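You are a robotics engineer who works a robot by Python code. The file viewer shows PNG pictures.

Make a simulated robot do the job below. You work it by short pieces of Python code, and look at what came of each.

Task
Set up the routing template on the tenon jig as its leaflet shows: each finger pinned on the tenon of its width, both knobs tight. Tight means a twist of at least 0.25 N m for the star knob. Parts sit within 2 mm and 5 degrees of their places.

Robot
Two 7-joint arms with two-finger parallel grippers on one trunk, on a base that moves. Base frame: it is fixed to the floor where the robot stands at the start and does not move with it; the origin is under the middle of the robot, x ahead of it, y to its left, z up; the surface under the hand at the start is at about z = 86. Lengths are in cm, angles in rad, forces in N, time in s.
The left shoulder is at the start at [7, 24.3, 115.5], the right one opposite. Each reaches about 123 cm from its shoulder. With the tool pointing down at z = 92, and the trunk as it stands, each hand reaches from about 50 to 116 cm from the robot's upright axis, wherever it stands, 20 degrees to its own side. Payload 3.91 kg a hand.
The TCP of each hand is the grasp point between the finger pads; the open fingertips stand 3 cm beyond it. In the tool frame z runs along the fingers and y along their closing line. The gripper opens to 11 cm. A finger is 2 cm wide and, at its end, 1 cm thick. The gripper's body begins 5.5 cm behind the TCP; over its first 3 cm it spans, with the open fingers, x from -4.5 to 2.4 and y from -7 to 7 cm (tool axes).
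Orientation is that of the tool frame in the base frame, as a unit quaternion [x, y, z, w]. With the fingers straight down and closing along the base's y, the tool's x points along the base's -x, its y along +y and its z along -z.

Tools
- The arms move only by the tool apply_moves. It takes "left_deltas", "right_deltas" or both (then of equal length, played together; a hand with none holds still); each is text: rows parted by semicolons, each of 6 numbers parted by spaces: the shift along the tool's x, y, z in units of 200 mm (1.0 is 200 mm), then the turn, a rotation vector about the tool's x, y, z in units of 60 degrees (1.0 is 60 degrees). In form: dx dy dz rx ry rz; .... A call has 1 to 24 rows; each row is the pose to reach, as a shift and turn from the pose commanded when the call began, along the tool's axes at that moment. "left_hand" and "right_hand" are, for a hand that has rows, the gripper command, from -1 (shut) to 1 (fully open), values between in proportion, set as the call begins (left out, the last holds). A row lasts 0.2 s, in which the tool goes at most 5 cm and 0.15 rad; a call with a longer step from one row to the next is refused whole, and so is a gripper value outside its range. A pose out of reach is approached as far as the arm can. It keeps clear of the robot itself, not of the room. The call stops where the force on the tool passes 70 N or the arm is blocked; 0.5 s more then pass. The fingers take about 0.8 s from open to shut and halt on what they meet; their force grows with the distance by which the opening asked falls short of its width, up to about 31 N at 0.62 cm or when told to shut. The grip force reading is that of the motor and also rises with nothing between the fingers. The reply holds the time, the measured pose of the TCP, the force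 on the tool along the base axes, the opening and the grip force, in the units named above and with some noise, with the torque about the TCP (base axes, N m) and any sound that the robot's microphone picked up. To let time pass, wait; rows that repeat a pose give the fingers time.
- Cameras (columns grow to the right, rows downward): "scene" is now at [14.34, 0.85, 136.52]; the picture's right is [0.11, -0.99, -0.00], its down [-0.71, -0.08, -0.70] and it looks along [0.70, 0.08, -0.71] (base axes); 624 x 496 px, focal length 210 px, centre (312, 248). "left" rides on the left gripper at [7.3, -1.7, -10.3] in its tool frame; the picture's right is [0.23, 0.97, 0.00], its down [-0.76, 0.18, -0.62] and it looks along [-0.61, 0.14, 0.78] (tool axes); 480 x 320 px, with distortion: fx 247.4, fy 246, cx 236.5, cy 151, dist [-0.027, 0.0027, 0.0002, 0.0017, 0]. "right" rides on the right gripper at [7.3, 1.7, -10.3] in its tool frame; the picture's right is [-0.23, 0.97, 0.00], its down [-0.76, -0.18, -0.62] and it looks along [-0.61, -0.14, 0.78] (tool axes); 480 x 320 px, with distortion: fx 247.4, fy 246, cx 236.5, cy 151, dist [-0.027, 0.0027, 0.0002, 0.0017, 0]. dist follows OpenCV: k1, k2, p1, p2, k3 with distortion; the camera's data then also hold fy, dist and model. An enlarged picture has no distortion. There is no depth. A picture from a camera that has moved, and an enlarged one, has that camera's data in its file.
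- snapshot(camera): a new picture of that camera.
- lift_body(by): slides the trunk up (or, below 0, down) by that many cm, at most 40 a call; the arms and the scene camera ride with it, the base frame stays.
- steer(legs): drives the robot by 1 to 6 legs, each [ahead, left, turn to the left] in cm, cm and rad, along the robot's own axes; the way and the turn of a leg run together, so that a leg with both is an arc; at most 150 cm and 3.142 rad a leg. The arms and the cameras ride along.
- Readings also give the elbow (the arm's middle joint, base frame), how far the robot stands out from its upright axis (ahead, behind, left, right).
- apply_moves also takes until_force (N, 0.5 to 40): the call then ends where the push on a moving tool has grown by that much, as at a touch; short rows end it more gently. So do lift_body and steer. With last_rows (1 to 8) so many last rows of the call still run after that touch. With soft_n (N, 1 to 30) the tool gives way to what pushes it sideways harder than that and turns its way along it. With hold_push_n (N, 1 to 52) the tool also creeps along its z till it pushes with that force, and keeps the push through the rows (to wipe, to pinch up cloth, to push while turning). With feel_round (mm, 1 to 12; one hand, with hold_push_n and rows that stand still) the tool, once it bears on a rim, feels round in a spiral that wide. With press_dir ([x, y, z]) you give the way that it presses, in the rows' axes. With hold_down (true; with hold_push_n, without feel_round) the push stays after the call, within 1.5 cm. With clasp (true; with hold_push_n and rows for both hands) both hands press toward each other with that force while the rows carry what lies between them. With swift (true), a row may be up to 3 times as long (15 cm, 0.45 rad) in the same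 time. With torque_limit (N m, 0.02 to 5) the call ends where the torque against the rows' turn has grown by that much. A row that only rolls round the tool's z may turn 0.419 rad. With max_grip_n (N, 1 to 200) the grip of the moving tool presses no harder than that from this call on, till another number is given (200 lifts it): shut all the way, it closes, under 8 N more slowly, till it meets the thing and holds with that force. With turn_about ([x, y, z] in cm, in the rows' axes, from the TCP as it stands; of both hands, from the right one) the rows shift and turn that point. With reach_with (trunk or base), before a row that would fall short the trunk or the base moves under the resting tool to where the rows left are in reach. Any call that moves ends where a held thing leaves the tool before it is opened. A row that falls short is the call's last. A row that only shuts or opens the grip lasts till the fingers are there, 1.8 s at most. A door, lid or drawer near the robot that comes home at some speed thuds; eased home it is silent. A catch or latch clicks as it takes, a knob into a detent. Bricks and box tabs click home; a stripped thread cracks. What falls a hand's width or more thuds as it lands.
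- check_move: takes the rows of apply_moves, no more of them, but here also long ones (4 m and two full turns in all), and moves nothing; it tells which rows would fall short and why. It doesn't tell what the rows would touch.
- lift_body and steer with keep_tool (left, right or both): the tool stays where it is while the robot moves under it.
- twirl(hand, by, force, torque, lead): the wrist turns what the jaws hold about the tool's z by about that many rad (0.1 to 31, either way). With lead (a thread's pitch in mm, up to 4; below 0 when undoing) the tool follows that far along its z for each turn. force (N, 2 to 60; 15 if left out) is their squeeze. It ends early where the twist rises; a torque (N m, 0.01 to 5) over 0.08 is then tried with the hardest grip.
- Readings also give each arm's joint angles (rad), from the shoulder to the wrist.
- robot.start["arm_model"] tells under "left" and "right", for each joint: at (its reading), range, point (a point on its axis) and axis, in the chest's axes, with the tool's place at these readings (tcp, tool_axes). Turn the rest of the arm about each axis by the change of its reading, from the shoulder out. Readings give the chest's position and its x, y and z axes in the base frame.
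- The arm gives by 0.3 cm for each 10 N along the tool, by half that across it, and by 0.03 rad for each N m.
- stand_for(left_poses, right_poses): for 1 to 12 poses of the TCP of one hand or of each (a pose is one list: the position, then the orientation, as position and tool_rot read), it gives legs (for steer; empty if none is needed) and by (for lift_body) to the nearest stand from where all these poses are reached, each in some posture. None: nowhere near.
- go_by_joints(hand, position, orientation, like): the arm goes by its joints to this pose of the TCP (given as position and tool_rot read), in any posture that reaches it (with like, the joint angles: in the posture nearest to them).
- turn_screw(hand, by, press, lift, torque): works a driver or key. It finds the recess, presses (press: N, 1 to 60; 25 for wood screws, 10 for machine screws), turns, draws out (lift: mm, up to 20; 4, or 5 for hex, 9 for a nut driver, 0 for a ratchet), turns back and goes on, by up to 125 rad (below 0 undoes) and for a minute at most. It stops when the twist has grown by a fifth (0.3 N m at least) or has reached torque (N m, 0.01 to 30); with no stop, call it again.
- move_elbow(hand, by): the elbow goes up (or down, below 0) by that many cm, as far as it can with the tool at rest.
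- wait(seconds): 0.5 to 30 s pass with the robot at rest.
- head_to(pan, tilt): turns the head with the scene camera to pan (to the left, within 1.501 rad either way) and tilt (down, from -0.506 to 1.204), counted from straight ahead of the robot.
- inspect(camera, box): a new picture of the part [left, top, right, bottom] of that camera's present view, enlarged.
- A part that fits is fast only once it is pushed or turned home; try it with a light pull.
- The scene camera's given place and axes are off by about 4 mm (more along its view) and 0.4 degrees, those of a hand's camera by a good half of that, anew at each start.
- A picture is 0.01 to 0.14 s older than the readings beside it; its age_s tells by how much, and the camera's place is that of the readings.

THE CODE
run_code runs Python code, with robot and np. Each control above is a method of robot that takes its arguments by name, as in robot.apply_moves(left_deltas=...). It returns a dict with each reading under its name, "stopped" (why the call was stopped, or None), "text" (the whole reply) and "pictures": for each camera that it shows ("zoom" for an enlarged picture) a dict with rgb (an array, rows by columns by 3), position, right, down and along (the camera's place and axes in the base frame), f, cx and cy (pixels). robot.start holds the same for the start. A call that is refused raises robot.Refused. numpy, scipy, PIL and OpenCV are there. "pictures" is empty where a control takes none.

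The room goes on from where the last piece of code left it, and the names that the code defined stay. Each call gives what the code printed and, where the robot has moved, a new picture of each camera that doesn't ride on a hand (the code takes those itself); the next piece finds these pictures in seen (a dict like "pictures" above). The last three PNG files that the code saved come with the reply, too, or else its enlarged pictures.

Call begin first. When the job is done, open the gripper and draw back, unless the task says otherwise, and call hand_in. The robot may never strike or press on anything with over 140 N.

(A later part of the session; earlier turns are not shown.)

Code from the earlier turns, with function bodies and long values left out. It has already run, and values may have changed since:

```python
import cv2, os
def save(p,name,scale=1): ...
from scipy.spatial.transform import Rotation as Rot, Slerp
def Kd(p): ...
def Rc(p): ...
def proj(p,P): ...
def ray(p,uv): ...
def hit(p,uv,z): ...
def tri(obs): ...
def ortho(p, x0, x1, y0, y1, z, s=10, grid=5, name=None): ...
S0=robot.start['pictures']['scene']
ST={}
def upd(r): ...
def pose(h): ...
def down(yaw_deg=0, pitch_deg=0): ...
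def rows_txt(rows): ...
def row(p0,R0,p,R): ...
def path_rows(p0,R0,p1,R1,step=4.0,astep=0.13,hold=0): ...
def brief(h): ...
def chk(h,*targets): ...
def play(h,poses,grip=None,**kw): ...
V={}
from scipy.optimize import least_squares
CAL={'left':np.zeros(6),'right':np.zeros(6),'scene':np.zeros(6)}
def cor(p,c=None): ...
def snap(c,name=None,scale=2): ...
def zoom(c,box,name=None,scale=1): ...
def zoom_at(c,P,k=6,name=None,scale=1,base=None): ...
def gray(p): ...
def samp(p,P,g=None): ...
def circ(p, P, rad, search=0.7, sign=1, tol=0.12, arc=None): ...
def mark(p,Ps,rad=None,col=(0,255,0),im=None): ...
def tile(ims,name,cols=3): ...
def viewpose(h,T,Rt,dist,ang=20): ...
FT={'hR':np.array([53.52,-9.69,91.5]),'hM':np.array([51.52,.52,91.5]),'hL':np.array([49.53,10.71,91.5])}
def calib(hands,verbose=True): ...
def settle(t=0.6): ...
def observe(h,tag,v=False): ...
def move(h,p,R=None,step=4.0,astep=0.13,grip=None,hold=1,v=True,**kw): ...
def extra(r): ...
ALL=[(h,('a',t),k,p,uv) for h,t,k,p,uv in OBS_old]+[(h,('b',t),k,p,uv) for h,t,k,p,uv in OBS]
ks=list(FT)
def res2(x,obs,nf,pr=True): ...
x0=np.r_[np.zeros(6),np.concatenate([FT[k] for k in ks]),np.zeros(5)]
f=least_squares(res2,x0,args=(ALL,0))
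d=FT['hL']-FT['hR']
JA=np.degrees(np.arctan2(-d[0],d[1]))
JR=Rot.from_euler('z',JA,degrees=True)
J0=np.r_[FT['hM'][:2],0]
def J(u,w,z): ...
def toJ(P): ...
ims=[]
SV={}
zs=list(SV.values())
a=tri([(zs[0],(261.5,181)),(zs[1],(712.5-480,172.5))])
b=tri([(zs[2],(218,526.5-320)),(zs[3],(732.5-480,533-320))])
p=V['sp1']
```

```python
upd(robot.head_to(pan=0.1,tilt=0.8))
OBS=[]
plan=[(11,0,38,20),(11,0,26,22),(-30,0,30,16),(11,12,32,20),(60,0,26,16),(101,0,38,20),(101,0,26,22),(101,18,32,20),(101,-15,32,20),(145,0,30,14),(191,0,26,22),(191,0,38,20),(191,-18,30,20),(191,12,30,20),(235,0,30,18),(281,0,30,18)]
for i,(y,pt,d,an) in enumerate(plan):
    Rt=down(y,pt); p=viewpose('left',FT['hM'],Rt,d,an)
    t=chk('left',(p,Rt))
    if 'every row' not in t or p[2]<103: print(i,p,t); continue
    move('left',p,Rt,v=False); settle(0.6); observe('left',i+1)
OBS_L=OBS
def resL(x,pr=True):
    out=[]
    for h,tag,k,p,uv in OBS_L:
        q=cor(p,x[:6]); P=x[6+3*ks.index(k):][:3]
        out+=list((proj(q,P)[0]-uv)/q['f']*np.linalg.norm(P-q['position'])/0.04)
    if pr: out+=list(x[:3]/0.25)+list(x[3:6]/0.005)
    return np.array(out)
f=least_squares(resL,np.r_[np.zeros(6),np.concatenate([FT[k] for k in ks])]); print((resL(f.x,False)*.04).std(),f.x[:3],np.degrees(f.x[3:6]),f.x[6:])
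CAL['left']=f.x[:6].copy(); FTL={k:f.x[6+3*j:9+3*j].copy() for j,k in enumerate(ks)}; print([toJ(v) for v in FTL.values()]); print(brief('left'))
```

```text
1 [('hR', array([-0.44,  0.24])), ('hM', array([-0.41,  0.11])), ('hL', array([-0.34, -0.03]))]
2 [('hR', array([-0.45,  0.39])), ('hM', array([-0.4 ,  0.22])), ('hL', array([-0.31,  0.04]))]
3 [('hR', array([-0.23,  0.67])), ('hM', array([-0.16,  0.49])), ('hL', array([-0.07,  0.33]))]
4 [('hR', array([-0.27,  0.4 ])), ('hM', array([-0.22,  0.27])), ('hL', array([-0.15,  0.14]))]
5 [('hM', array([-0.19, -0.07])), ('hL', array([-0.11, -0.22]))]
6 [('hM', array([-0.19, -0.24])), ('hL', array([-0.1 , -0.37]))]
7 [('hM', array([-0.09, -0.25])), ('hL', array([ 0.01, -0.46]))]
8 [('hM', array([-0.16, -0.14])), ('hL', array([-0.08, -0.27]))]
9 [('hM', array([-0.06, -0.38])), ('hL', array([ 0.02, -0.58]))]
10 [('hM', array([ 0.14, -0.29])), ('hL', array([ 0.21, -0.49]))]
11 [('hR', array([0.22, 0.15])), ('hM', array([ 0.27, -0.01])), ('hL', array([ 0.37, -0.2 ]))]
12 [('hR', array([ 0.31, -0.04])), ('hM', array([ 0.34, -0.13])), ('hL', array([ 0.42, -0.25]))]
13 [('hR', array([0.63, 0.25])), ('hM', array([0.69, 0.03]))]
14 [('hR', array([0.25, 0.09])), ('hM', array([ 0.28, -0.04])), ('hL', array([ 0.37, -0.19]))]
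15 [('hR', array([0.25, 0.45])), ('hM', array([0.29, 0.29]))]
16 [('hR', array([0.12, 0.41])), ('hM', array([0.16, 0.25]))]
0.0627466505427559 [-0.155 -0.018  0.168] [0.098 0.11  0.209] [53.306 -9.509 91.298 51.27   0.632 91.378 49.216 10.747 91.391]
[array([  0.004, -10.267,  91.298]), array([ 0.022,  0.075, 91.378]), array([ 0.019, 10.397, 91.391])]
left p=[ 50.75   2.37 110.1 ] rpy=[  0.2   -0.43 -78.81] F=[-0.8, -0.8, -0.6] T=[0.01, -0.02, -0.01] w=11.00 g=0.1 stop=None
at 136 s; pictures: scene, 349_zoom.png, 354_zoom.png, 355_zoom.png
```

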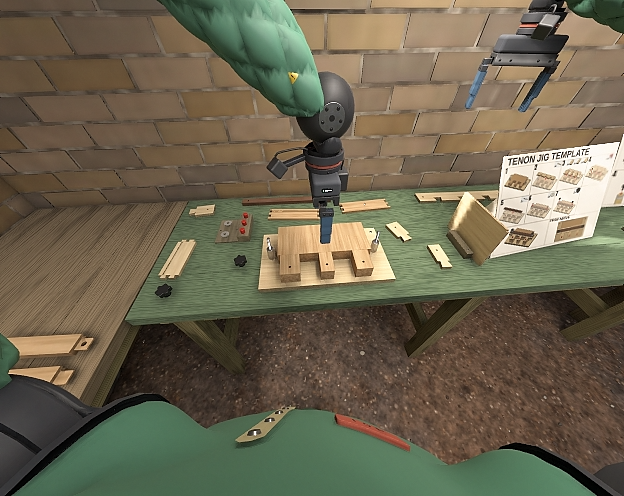

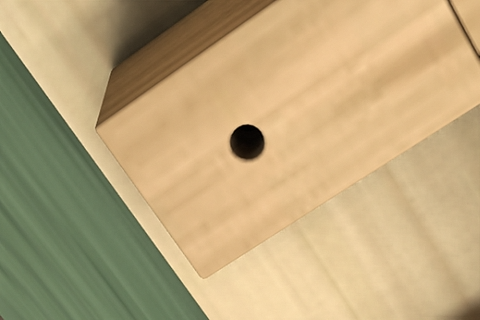

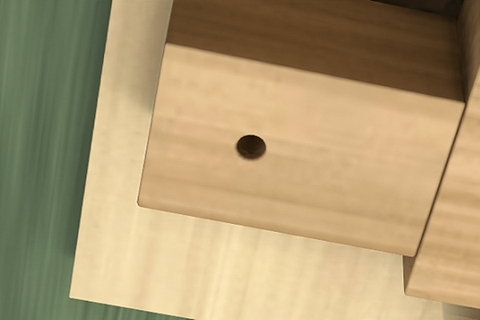

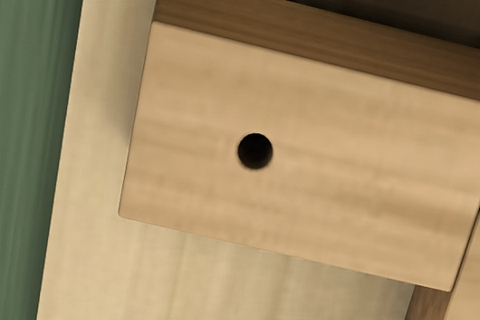

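```python
def touch(h,dz,force=2.5,step=0.15,dirv=(0,0,-1),v=True,**kw):
    p0,R0=pose(h); n=int(np.ceil(dz/step)); assert n<=24
    r=play(h,[(p0+np.array(dirv)*dz*(i+1)/n,R0) for i in range(n)],until_force=force,**kw)
    if v: print('touch',brief(h),extra(r))
    return r
move('left',J(12,3,103),down(JA+180),grip=-1)
move('left',J(12,3,96.2),down(JA+180)); settle()
snap('left','a.png')
r=touch('left',2.4,step=0.1); settle(); print(brief('left'),ST['left_mean force'])
snap('left','b.png')
move('left',J(12,3,106))
```

```text
left p=[ 62.17   5.87 102.76] rpy=[  -0.47   -0.07 -168.75] F=[0.1, 0.4, 0.1] T=[0.0, 0.05, -0.02] w=0.00 g=22.1 stop=None
left p=[62.5   5.98 96.23] rpy=[   0.22   -0.14 -168.29] F=[0.2, -0.4, -0.4] T=[-0.01, 0.04, -0.01] w=0.00 g=22.6 stop=None
touch left p=[62.71  5.97 94.79] rpy=[   0.1    -0.13 -168.29] F=[0.2, 0.0, 1.0] T=[0.02, 0.0, 0.0] w=0.00 g=22.6 stop=stopped in row 17 (left hand): the force on the tool changed by as much as was asked; the commanded pose now lies on the row's line, as far along as the tool got ["stopped in row 17 (left hand): the force on the tool changed by as much as was asked; the commanded pose now lies on the row's line, as far along as the tool got"]
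left p=[62.71  5.97 94.79] rpy=[   0.22   -0.14 -168.29] F=[-0.2, -0.5, 1.5] T=[0.02, -0.03, 0.0] w=0.00 g=22.9 stop=None [0.09, 0.53, 0.81]
left p=[ 62.53   6.   106.18] rpy=[   0.22   -0.14 -168.29] F=[-0.4, -1.3, -0.2] T=[0.0, 0.02, -0.01] w=0.00 g=22.7 stop=None
at 147 s; pictures: scene, a.png, b.png
```

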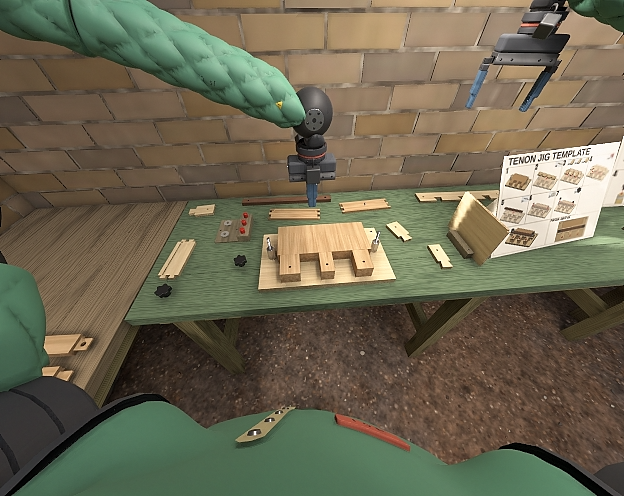

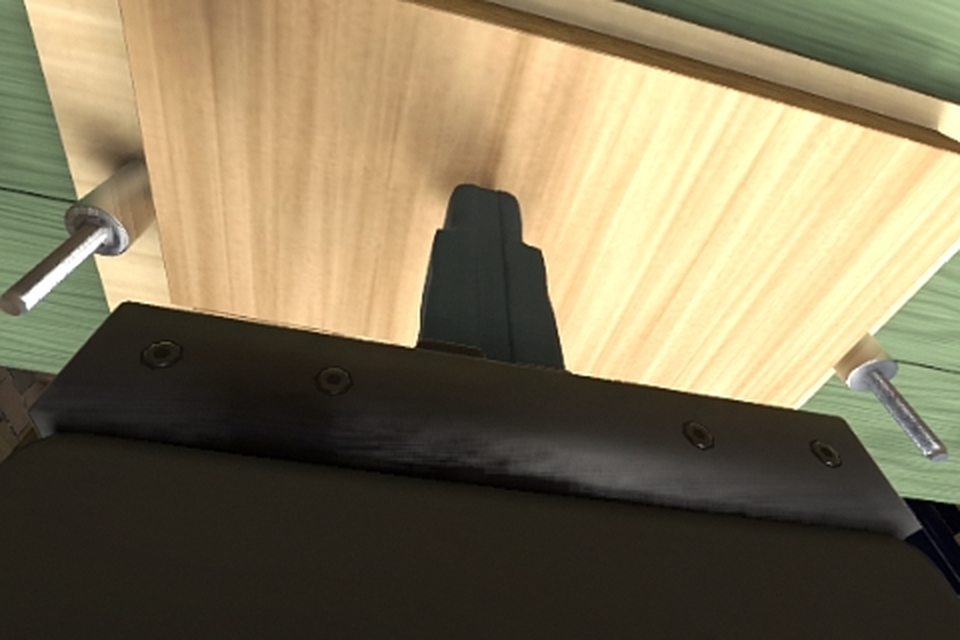

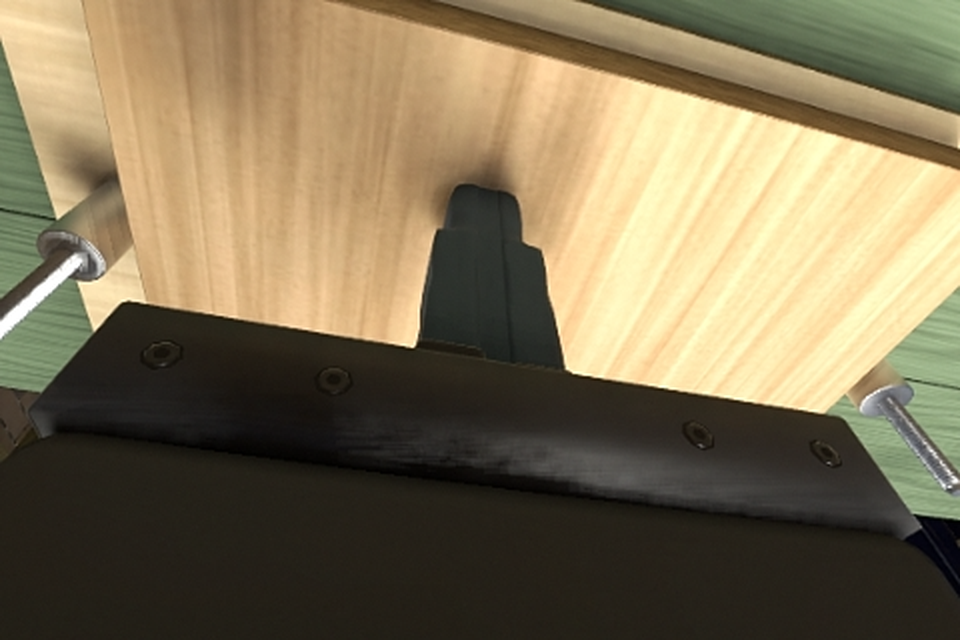

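```python
def resL2(x,pr=True):
    y=x.copy(); y[8::3]=91.8
    return resL(y,pr)
f=least_squares(resL2,np.r_[np.zeros(6),np.concatenate([FT[k] for k in ks])]); print((resL2(f.x,False)*.04).std(),f.x[:3],np.degrees(f.x[3:6]),f.x[6:])
CAL['left']=f.x[:6].copy(); FTL={k:np.r_[f.x[6+3*j:8+3*j],91.8] for j,k in enumerate(ks)}; print([toJ(v) for v in FTL.values()])
print(Rc(snap('left'))@np.array([0,0,1]))
move('left',[54,38,106],down(JA+180))
move('left',[54,38,106],down(JA+90)); settle()
snap('left','a.png')
move('left',[52,38,106],down(JA)); settle()
V['k1']=snap('left','b.png')
ortho(V['k1'],45,80,20,55,86,s=25,name='c.png');
```

```text
0.07779799428919418 [-0.15   0.199 -0.09 ] [ 0.129  0.201 -0.015] [ 53.266  -9.462 636.063  51.276   0.635 178.41   49.263  10.733  91.84 ]
[array([ -0.026, -10.214,  91.8  ]), array([ 0.03 ,  0.078, 91.8  ]), array([ 0.063, 10.374, 91.8  ])]
[-0.001  0.629 -0.777]
left p=[ 54.04  37.59 105.78] rpy=[   0.11   -0.01 -168.29] F=[0.9, 1.1, 0.1] T=[0.03, 0.01, 0.02] w=0.00 g=22.9 stop=None
left p=[ 53.82  38.24 106.06] rpy=[  0.02   0.16 101.2 ] F=[-0.7, -1.0, 0.5] T=[0.04, 0.0, 0.05] w=0.00 g=22.3 stop=None
left p=[ 52.08  38.04 106.03] rpy=[ 0.58  0.06 11.25] F=[0.3, 0.5, -0.7] T=[0.01, 0.01, 0.01] w=0.00 g=22.9 stop=None
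at 157 s; pictures: scene, a.png, b.png, c.png
```

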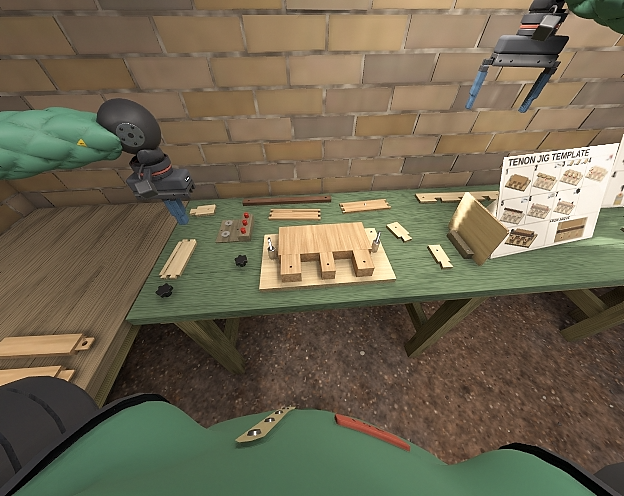

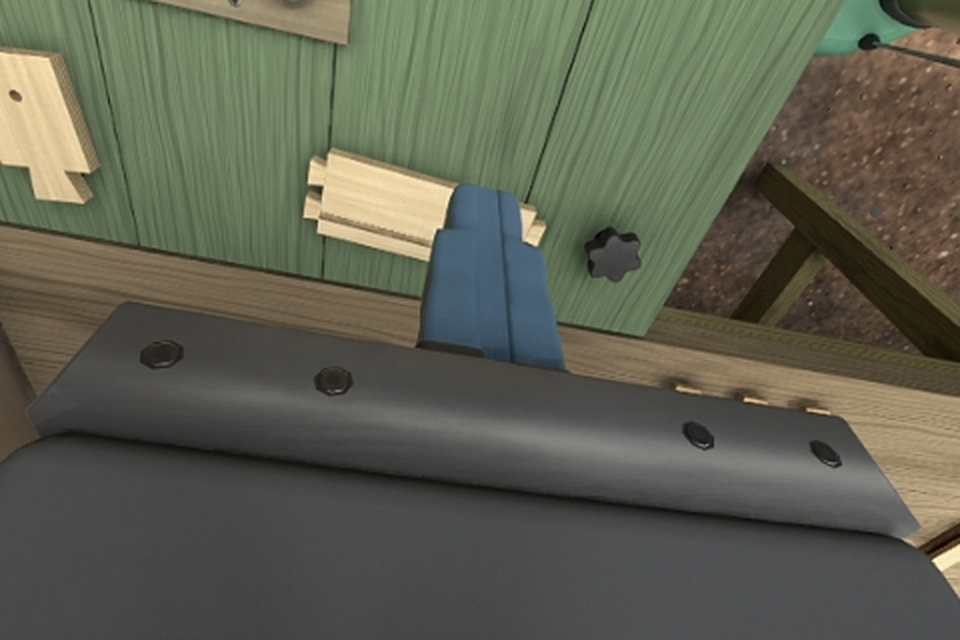

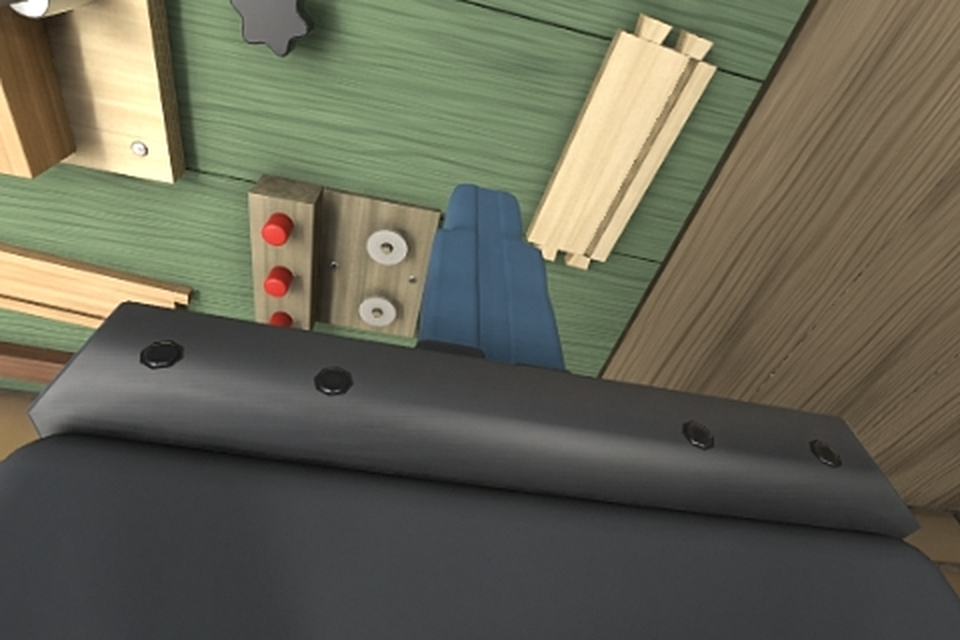

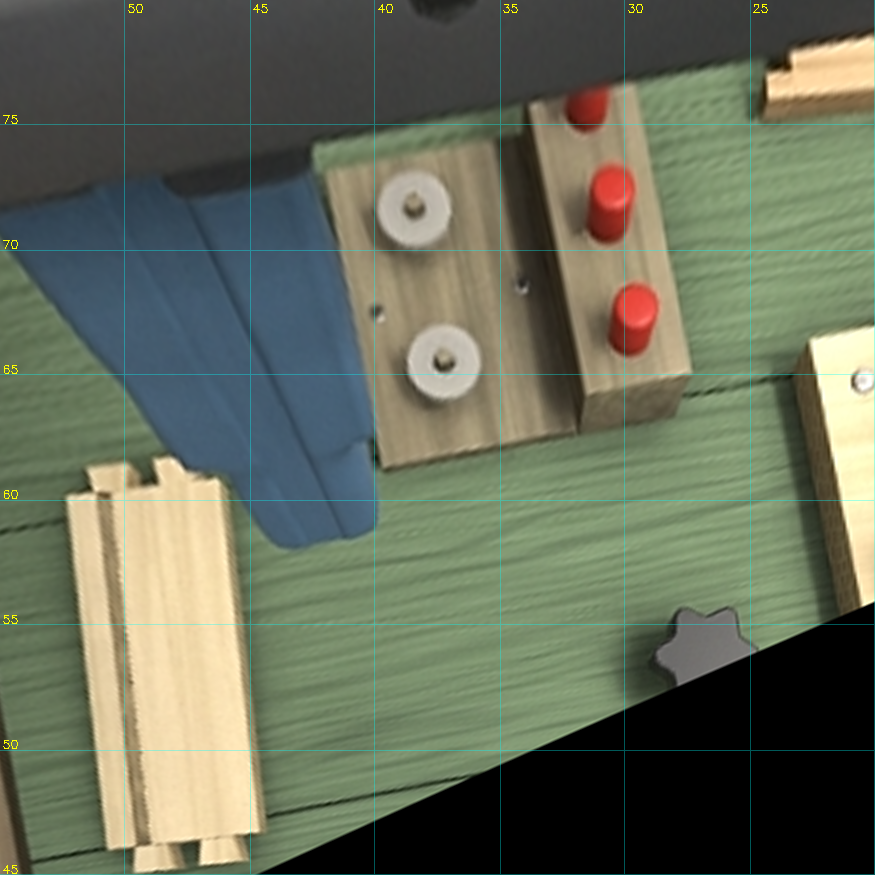

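```python
move('left',[55,36,92],down(JA)); move('left',[55,36,90.4],down(JA)); settle()
touch('left',2.4,force=4,step=0.1); settle(); print(brief('left'),ST['left_mean force'])
move('left',[55,36,104],down(JA),grip=1)
move('left',[74,47,104],down(JA)); settle()
V['f3']=snap('left'); z=zoom_at('left',[79,50,87.2],k=3.5); V['f3z']=z
ortho(z,72,86,42,58,87.2,s=50,grid=1,name='a.png');
```

```text
left p=[55.2  36.07 92.  ] rpy=[-0.23  0.02 11.36] F=[0.1, 0.1, 0.0] T=[0.01, -0.01, 0.0] w=0.00 g=22.8 stop=None
left p=[54.93 35.75 90.49] rpy=[ 0.22 -0.14 11.93] F=[0.3, -0.1, -0.6] T=[0.04, 0.02, 0.03] w=0.00 g=23.0 stop=None
touch left p=[54.89 35.83 89.05] rpy=[ 0.11 -0.01 11.93] F=[-0.5, -0.4, 1.3] T=[-0.05, -0.02, 0.0] w=0.00 g=22.8 stop=stopped in row 17 (left hand): the force on the tool changed by as much as was asked; the commanded pose now lies on the row's line, as far along as the tool got ["stopped in row 17 (left hand): the force on the tool changed by as much as was asked; the commanded pose now lies on the row's line, as far along as the tool got"]
left p=[54.9  35.97 88.99] rpy=[ 0.1  -0.13 11.93] F=[1.1, -1.4, 1.1] T=[-0.07, 0.0, 0.04] w=0.00 g=22.6 stop=None [0.27, -1.29, 1.18]
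left p=[ 55.23  35.97 103.76] rpy=[-0.1   0.13 11.36] F=[0.4, -0.2, 0.5] T=[0.0, 0.02, 0.0] w=10.97 g=0.0 stop=None
left p=[ 73.71  47.08 104.21] rpy=[-0.03 -0.34 11.25] F=[-0.4, 0.6, 0.4] T=[0.03, 0.01, -0.05] w=10.97 g=0.1 stop=None
at 168 s; pictures: scene, a.png
```

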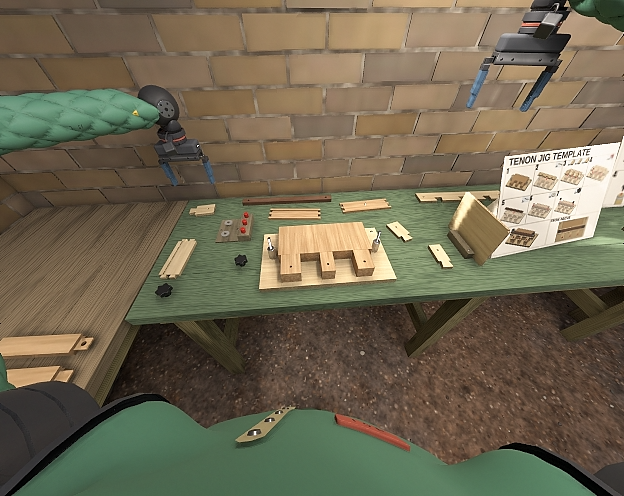

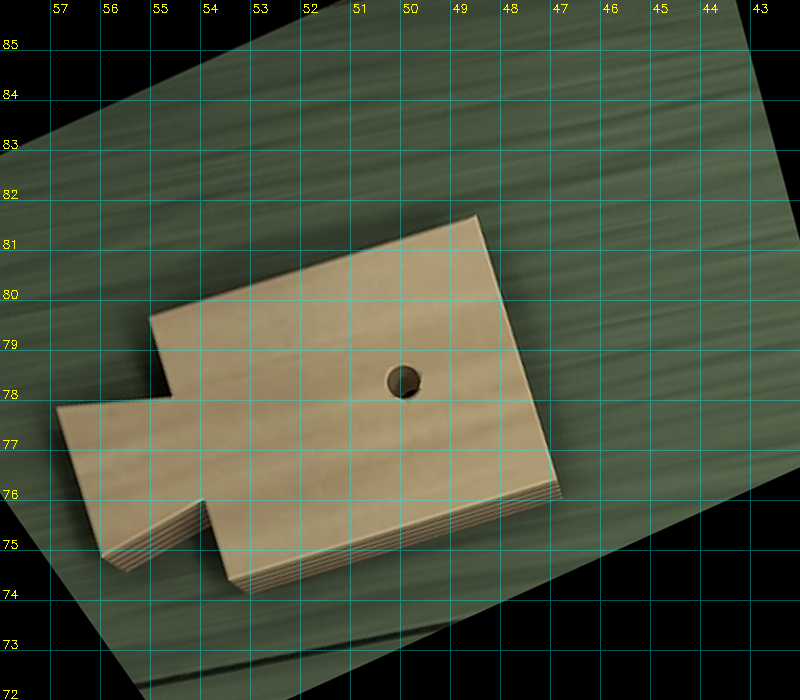

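```python
move('left',[62,40,112],down(JA))
upd(robot.head_to(pan=-0.45,tilt=0.5))
print(ST['right_elbow'],ST['right_joint angles'])
move('right',[88,-42,124],down(JA-90)); settle()
V['sp2']=snap('right','a.png'); print(ST['right_elbow'],ST['right_joint angles'])
r=upd(robot.move_elbow(hand='right',by=20)); print(brief('right'),extra(r),ST['right_elbow'],ST['right_joint angles'])
```

```text
left p=[ 62.33  39.86 112.1 ] rpy=[ 0.13  0.1  11.36] F=[0.1, -0.8, -0.3] T=[0.04, 0.02, -0.02] w=10.97 g=0.1 stop=None
[39.85, -65.39, 130.15] [1.953, 0.927, -1.585, 1.566, -1.339, 1.857, -2.295]
right p=[ 87.89 -42.2  123.95] rpy=[ -0.07   0.09 -78.55] F=[1.0, 0.2, -0.3] T=[-0.04, 0.02, -0.02] w=11.01 g=0.1 stop=None
[42.61, -62.68, 131.19] [1.95, 0.853, -1.67, 1.347, -1.37, 1.801, -1.264]
right p=[ 87.93 -42.16 123.93] rpy=[ -0.07   0.09 -78.55] F=[-0.1, 0.0, -1.4] T=[0.02, -0.01, 0.01] w=11.01 g=0.1 stop=None ['right hand out of reach, approached as far as the arm can: row 1'] [38.56, -54.63, 148.9] [2.428, 0.635, -2.559, 1.344, -0.84, 1.408, -1.463]
at 177 s; pictures: scene, a.png
```

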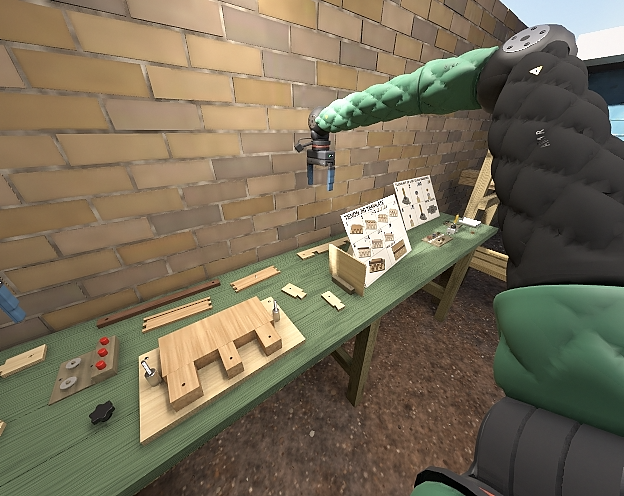

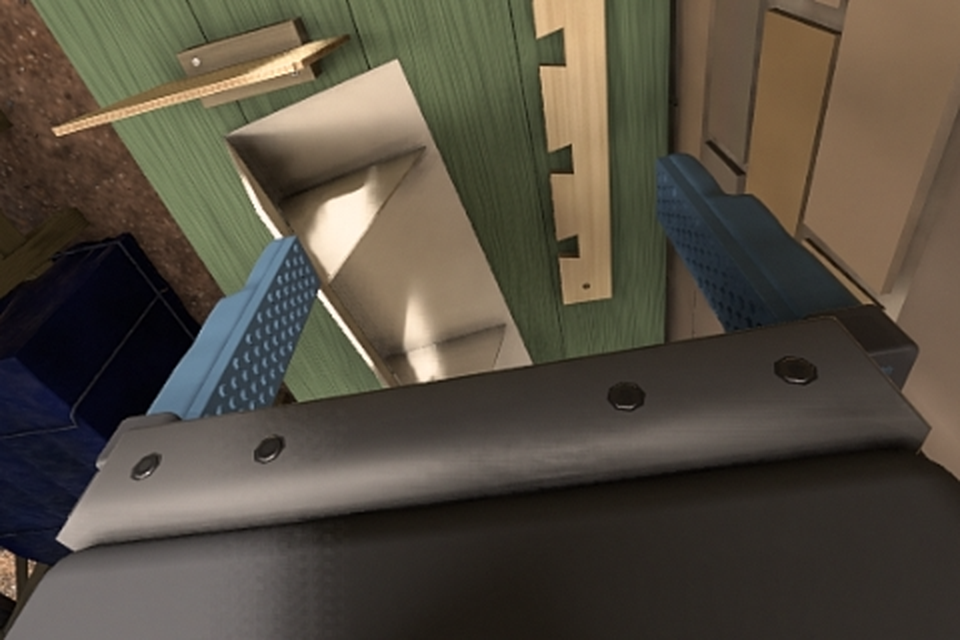

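```python
p=V['sp2']
for uv in [(671,10),(668,150),(665,330)]: print('bench edge',toJ(hit(p,np.array(uv)/2,86)))
for uv in [(605,5),(610,297),(564,304),(533,5)]: print('spine',toJ(hit(p,np.array(uv)/2,87.2)))
move('right',[88,-42,124],down(JA-20,-20)); settle(); A=snap('right')
move('right',[90,-47,121],down(JA-20,-20)); settle(); B=snap('right')
print(ST['right_elbow'])
def wallimg(p,u,w0=-62,w1=-30,z0=87,z1=110,s=20):
    W,Z=np.meshgrid(np.arange(w1,w0,-1/s),np.arange(z1,z0,-1/s))
    P=J0+JR.apply(np.stack([np.full(W.size,u),W.ravel(),Z.ravel()],1))
    uv=proj(p,P).reshape(*W.shape,2).astype(np.float32)
    return cv2.remap(np.asarray(p['rgb']).astype(np.uint8),uv[...,0],uv[...,1],cv2.INTER_LINEAR)
tile([wallimg(q,43.5) for q in (A,B,V['sp2'],V['sp1'])],'a.png',2); tile([np.asarray(A['rgb']),np.asarray(B['rgb'])],'b.png')
```

```text
bench edge [ 44.317 -51.614  86.   ]
bench edge [ 44.179 -64.326  86.   ]
bench edge [ 44.142 -89.214  86.   ]
spine [ 38.581 -49.815  87.2  ]
spine [ 37.208 -81.076  87.2  ]
spine [ 31.669 -80.936  87.2  ]
spine [ 32.752 -48.51   87.2  ]
right p=[ 88.04 -41.84 123.9 ] rpy=[ -0.12 -20.22  -8.48] F=[-0.1, -0.3, -0.9] T=[-0.02, 0.03, 0.03] w=11.01 g=0.0 stop=None
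right p=[ 89.85 -47.06 121.14] rpy=[ -0.1  -19.74  -8.13] F=[0.5, -0.4, 0.3] T=[0.04, 0.0, 0.03] w=11.01 g=0.2 stop=None
[36.04, -65.37, 137.34]
at 182 s; pictures: scene, a.png, b.png
```

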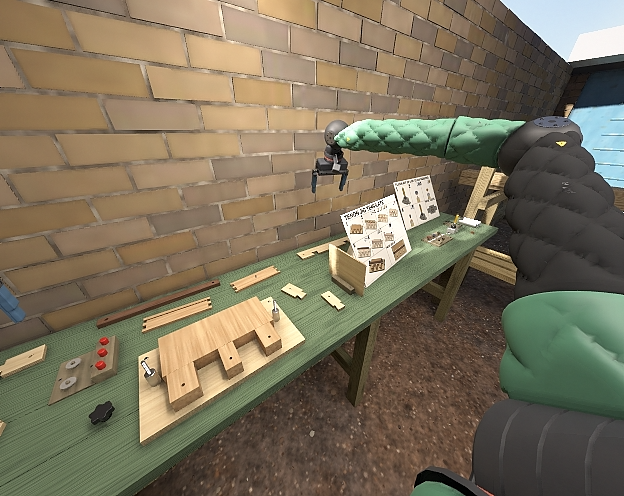

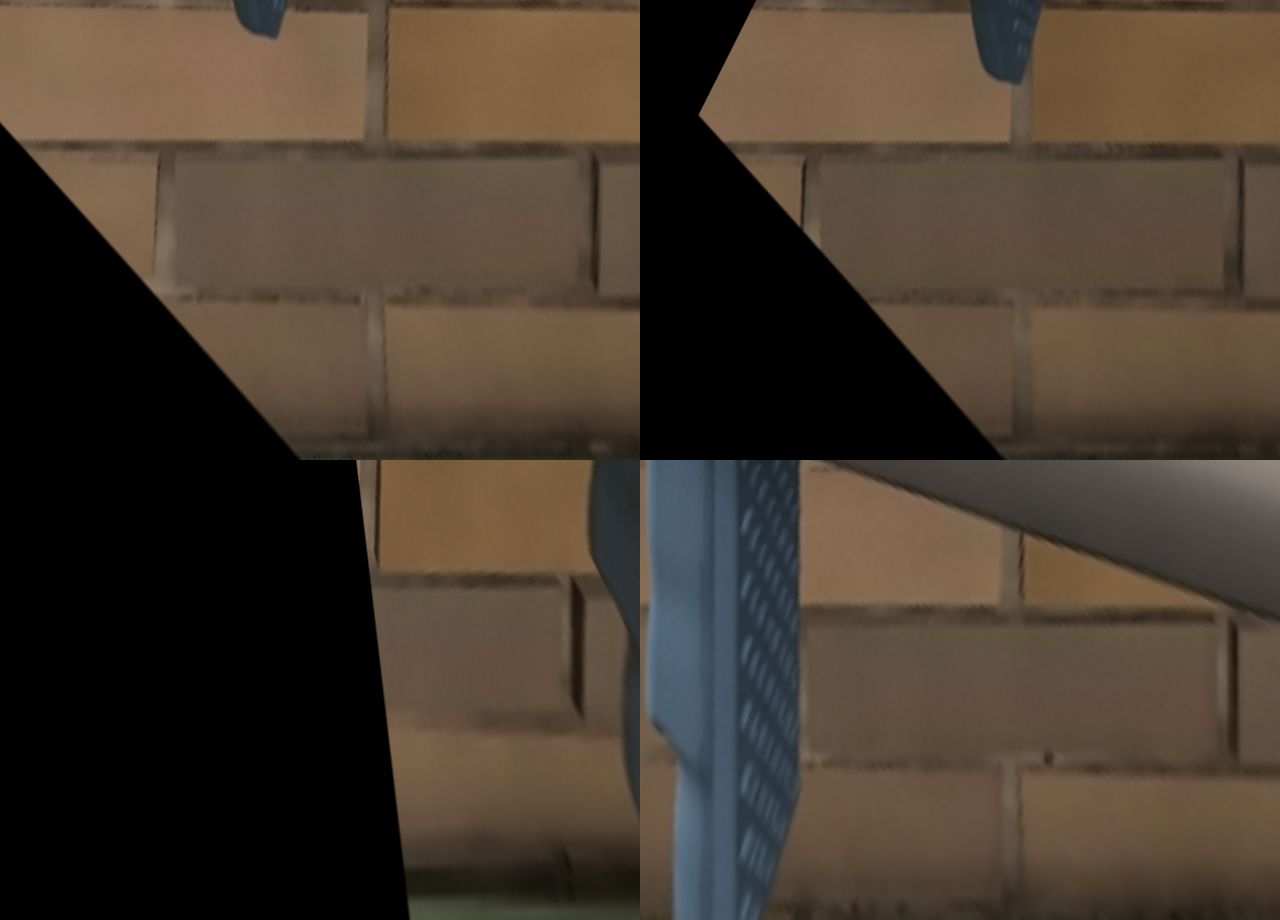

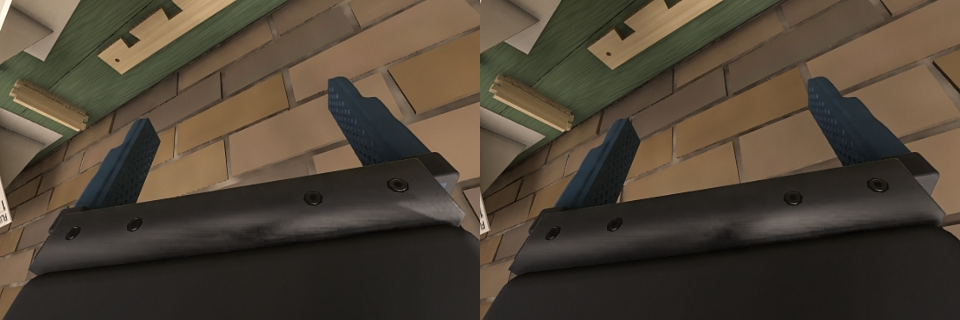

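```python
def wp(c,r): return J(43.5,-30-c/20,110-r/20)
for cs in [[(388,141),(391,143),(379,110),(385,145)],[(579,289),(584,290),(564,256),(579,292)]]:
    X,e=tri([(q,proj(q,wp(*c))[0]) for q,c in zip((A,B,V['sp2'],V['sp1']),cs)]); print(toJ(X),e)
print('leaf',toJ([76.9,-45.2,114.4]),toJ([90.75,-85.2,113.0]))
print('board',[toJ(tri([(V['sp2'],np.array(a)/2),(V['r2'],np.array(b)/2)])[0]) for a,b in [((300,62),(78,490))]])
AM=robot.start['arm_model']
def fk(h,q,chest=None,axes=None):
    m=AM[h]; chest=np.array(ST['chest position']) if chest is None else chest; axes=np.array(ST['chest axes']) if axes is None else axes
    Rr=np.eye(3); t=np.zeros(3); pts=[]; ax=[]
    for i in range(7):
        a=np.array(m['axis'][i]); a=a/np.linalg.norm(a); c=np.array(m['point'][i])
        pts.append(Rr@c+t); ax.append(Rr@a)
        Ri=Rot.from_rotvec(a*(q[i]-m['at'][i])).as_matrix()
        t=Rr@(c-Ri@c)+t; Rr=Rr@Ri
    pts.append(Rr@np.array(m['tcp'])+t)
    return chest+np.array(pts)@axes, axes.T@Rr@np.array(m['tool_axes']).T, np.array(ax)@axes
P,Rm,_=fk('right',ST['right_joint angles']); print(P,ST['right_elbow'],ST['right_position'])
def segd(a,b,c,d):
    t=np.linspace(0,1,60)[:,None]; X=a+(b-a)*t; Y=c+(d-c)*t
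    return np.linalg.norm(X[:,None]-Y[None],axis=2).min()
LTL=np.array([76.9,-45.2,114.4]); LTR=np.array([90.75,-85.2,114.0])
def clear_leaf():
    P=fk('right',ST['right_joint angles'])[0]
    return round(min(segd(P[3],P[4],LTL,LTR),segd(P[4],P[5],LTL,LTR)),1)
print(clear_leaf())
r=robot.inspect(camera='scene',box=[290,90,470,230]); save(r['pictures']['zoom'],'a.png',1.5)
```

```text
[ 44.951 -49.678 101.27 ] [0.067, 0.108, 0.078, 0.138]
[ 44.867 -59.794  93.58 ] [0.018, 0.043, 0.017, 0.076]
leaf [ 16.035 -49.935 114.4  ] [ 21.661 -91.889 113.   ]
board [array([ 15.403, -47.293,  99.947])]
[[  7.031 -15.45  117.123]
 [  7.034 -24.12  117.126]
 [ 14.824 -36.977 123.205]
 [ 36.202 -65.093 137.351]
 [ 52.009 -61.089 139.067]
 [ 82.415 -46.002 139.759]
 [ 84.297 -46.28  134.608]
 [ 88.929 -46.951 121.943]] [36.04, -65.37, 137.34] [89.87, -47.06, 121.12]
25.3
at 182 s; pictures: a.png
```

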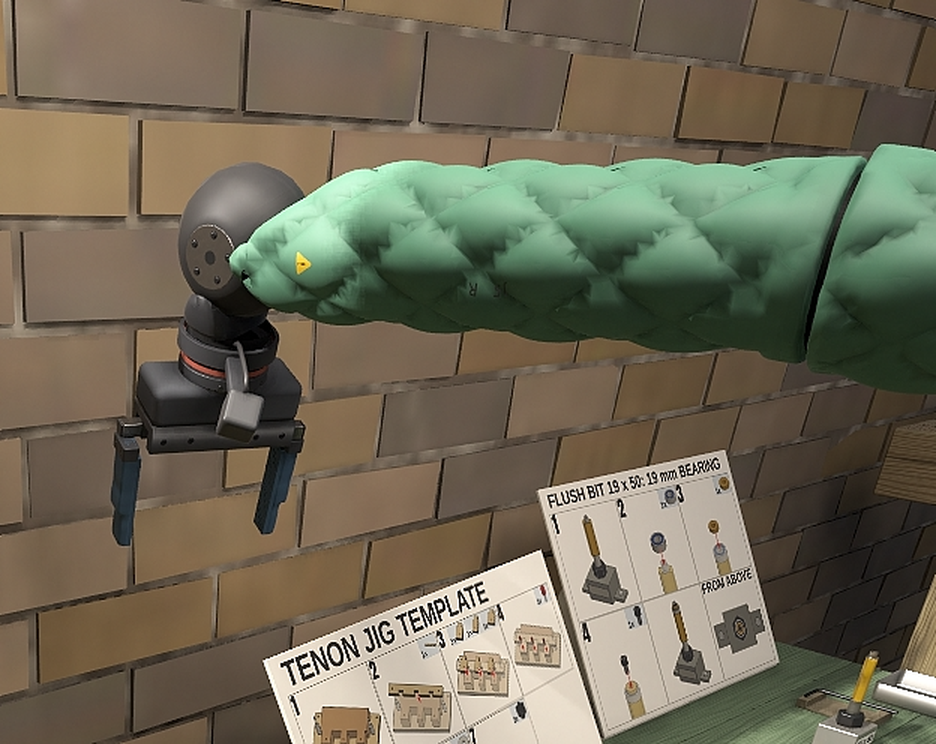

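```python
move('right',[80,-38,126],down(0)); move('right',[58,-30,124],down(0))
upd(robot.head_to(pan=-1.3,tilt=0.9)); save(snap('scene'),'a.png',1.5)
print(ST['stands out'],ST['right_elbow'])
Rt=down(JA+90-2.4); P=J(35.2,-59,89.3)
print(robot.stand_for(left_poses=[list(P)+list(Rt.as_quat()),list(P+[0,0,20])+list(Rt.as_quat())]))
```

```text
right p=[ 80.   -37.61 125.53] rpy=[-0.11 -0.11 -0.11] F=[0.1, -0.5, 0.9] T=[0.01, 0.0, 0.01] w=11.01 g=0.1 stop=None
right p=[ 57.94 -30.16 124.5 ] rpy=[-0.11 -0.11 -0.23] F=[-0.1, 0.1, -0.7] T=[0.03, -0.03, -0.03] w=11.01 g=0.1 stop=None
[68.1, 27.0, 83.3, 78.8] [26.73, -69.54, 139.33]
{'stopped': None, 'text': 'legs: [[30.0, -22.5, 0.0]]\nby: 0.0', 'legs': [[30.0, -22.5, 0.0]], 'by': 0.0, 'pictures': {}}
at 187 s; pictures: scene, a.png
```

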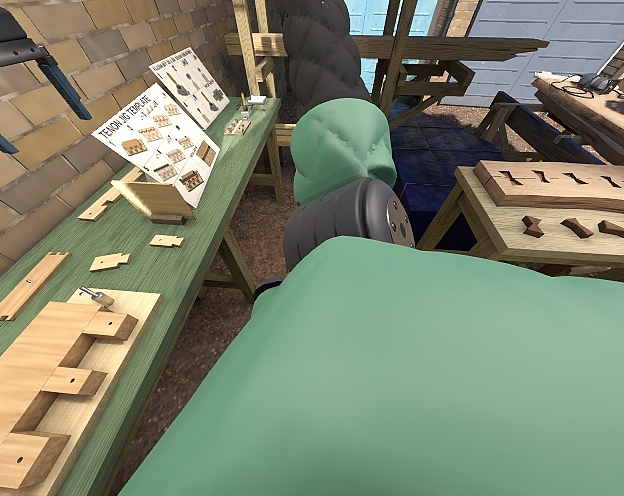

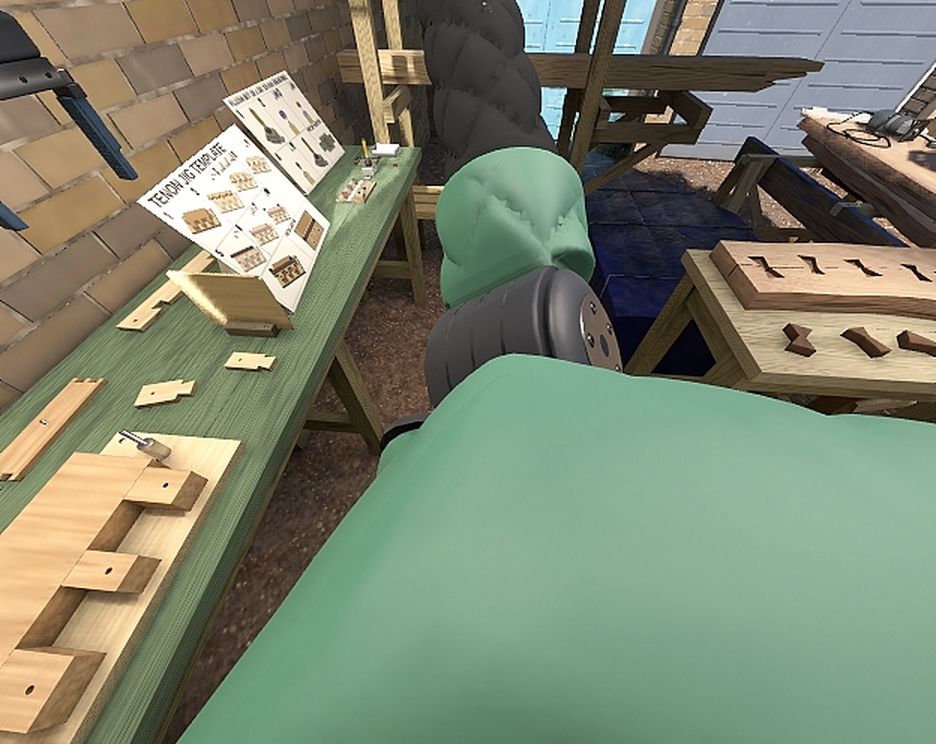

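```python
p=snap('scene'); V['s3']=p
for z in (86,75):
    print(z,[np.round(hit(p,np.array(uv)/1.5,z)) for uv in [(685,250),(750,380),(935,395)]])
print('floor',[np.round(hit(p,np.array(uv)/1.5,0)) for uv in [(385,450),(420,305),(610,400)]])
print('legs',[np.round(hit(S0,uv,0)) for uv in [(412,360),(236,376),(598,345)]])
print('edge',[np.round(hit(S0,uv,86)) for uv in [(126,318),(400,298),(620,283)]])
# look down with the right hand camera toward the robot's base and the floor to the right
Rt=down(-150,10); print(chk('right',([50,-45,125],Rt)))
move('right',[50,-45,125],Rt); settle(); q=snap('right','a.png'); V['fl']=q
```

```text
86 [array([ -32., -109.,   86.]), array([-38., -60.,  86.]), array([-72., -66.,  86.])]
75 [array([ -41., -131.,   75.]), array([-48., -71.,  75.]), array([-90., -78.,  75.])]
floor [array([ 61., -57.,   0.]), array([  82., -158.,    0.]), array([ -40., -114.,    0.])]
legs [array([ 61., -54.,   0.]), array([41., 48.,  0.]), array([  83., -171.,    0.])]
edge [array([34., 51., 86.]), array([ 47., -20.,  86.]), array([ 60., -84.,  86.])]
every row is in reach
right p=[ 50.18 -45.07 124.74] rpy=[  -0.65    9.92 -149.81] F=[1.1, -1.0, 0.4] T=[0.02, 0.0, 0.04] w=11.01 g=0.0 stop=None
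at 192 s; pictures: scene, a.png
```

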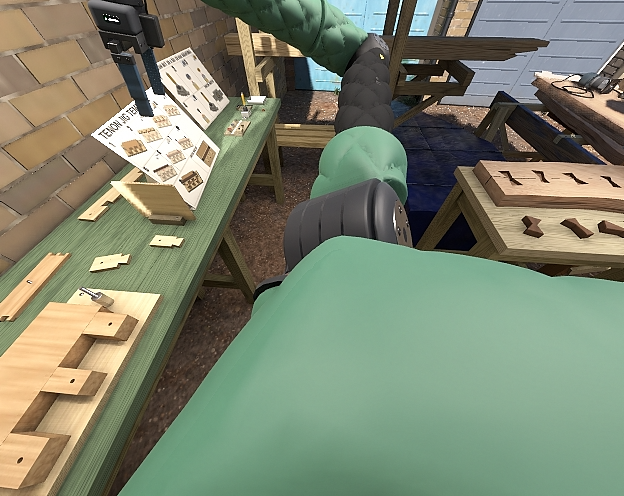

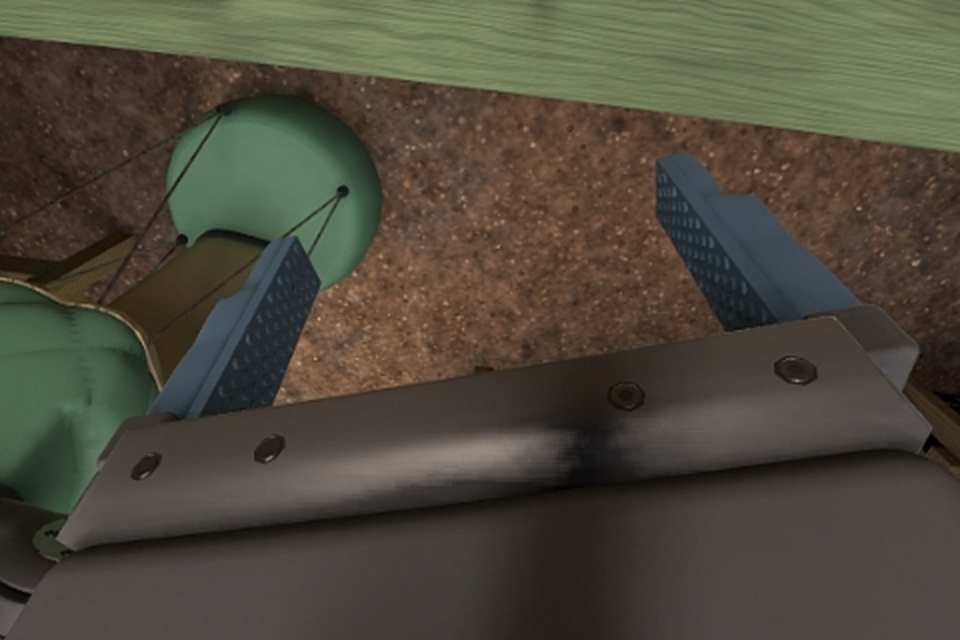

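```python
move('right',[52,-34,128],down(-60))
upd(robot.head_to(pan=0.0,tilt=0.65))
r=upd(robot.steer(legs=[[14,-38,0]])); print(r['text'])
Rt=down(JA+90-2.4)
print(chk('left',([80,-25,120],Rt),(J(33,-59,118),Rt),(J(35.2,-59,105),Rt),(J(35.2,-59,89.3),Rt)))
```

```text
right p=[ 51.89 -34.09 128.01] rpy=[  0.31  -0.08 -60.16] F=[0.2, -0.3, 0.1] T=[0.01, 0.03, 0.01] w=11.01 g=0.0 stop=None
clock: 200.4
left_position: [76.4, 1.43, 112.19]
left_tool_rot: [-0.101, 0.995, 0.0, 0.001]
left_contact_force: [1.2, -0.9, -1.0]
left_wrist_torque: [-0.01, 0.02, 0.0]
left_gripper_width: 10.97
left_gripper_force: 0.1
left_joint angles: [2.143, 1.241, -1.934, 2.098, -1.33, 1.635, -2.11]
left_elbow: [39.43, 35.67, 127.66]
right_position: [66.41, -72.48, 128.11]
right_tool_rot: [0.498, 0.867, 0.001, 0.005]
right_contact_force: [0.2, -0.2, -0.9]
right_wrist_torque: [-0.03, -0.02, 0.01]
right_gripper_width: 11.01
right_gripper_force: 0.1
right_joint angles: [2.492, 1.189, -1.937, 2.196, -1.026, 1.777, -1.089]
right_elbow: [36.95, -111.97, 135.2]
trunk travel left (down, up): [-61.7, 32.3]
robot x, y, heading: [14.59, -38.93, 0.007]
stands out: [68.0, 27.0, 83.4, 81.9]
chest position: [15.2, -38.66, 117.17]
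chest axes: [[1.0, 0.0039, -0.006], [-0.0039, 1.0, -0.001], [0.006, 0.0011, 1.0]]
head pan, tilt: [0.0, 0.649]
every row is in reach
at 200 s; pictures: scene
```

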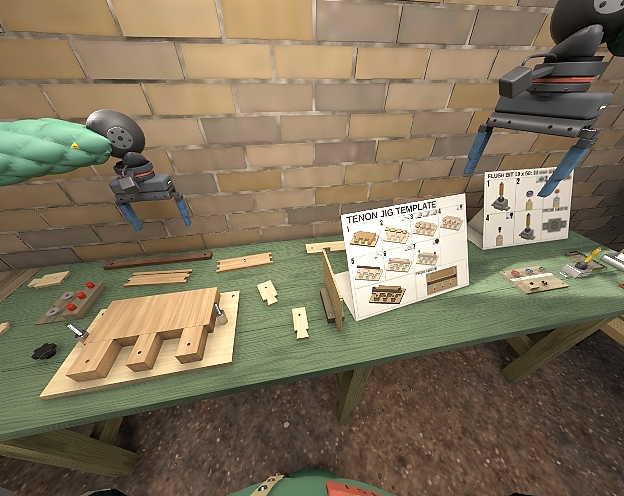

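```python
a=zoom('scene',[335,190,410,250]); b=zoom('scene',[395,190,470,250]); c=zoom('scene',[345,240,420,320]); d=zoom('scene',[400,235,475,310])
tile([np.asarray(q['rgb']) for q in (a,b,c,d)],'a.png',2)
def clear_leaf(h='left'):
    P=fk(h,ST[h+'_joint angles'])[0]; LBL=np.array([63,-47,86.])
    return round(min(segd(P[i],P[i+1],a,b) for i in(3,4,5,6) for a,b in((LTL,LTR),(LTL,LBL))),1)
Rt=down(JA+90-2.4)
move('left',[80,-25,120],Rt); print(clear_leaf())
move('left',J(33,-56,120),Rt); print(clear_leaf())
move('left',J(34,-62,112),Rt); print(clear_leaf(),ST['left_elbow']); settle()
V['sp3']=snap('left','b.png')
```

```text
left p=[ 80.06 -25.3  119.99] rpy=[ 0.16 -0.01 99.17] F=[-0.4, 0.2, 0.2] T=[0.01, -0.01, -0.02] w=10.97 g=0.0 stop=None
21.0
left p=[ 94.93 -47.57 119.91] rpy=[ 0.07 -0.09 99.08] F=[0.3, 1.0, 0.3] T=[-0.03, 0.01, -0.01] w=10.97 g=0.0 stop=None
16.6
left p=[ 96.72 -53.53 111.94] rpy=[-0.1  -0.24 99.08] F=[-0.9, 0.2, -0.7] T=[-0.01, 0.02, 0.04] w=10.97 g=0.0 stop=None
15.1 [70.68, -10.3, 138.83]
at 207 s; pictures: scene, a.png, b.png
```

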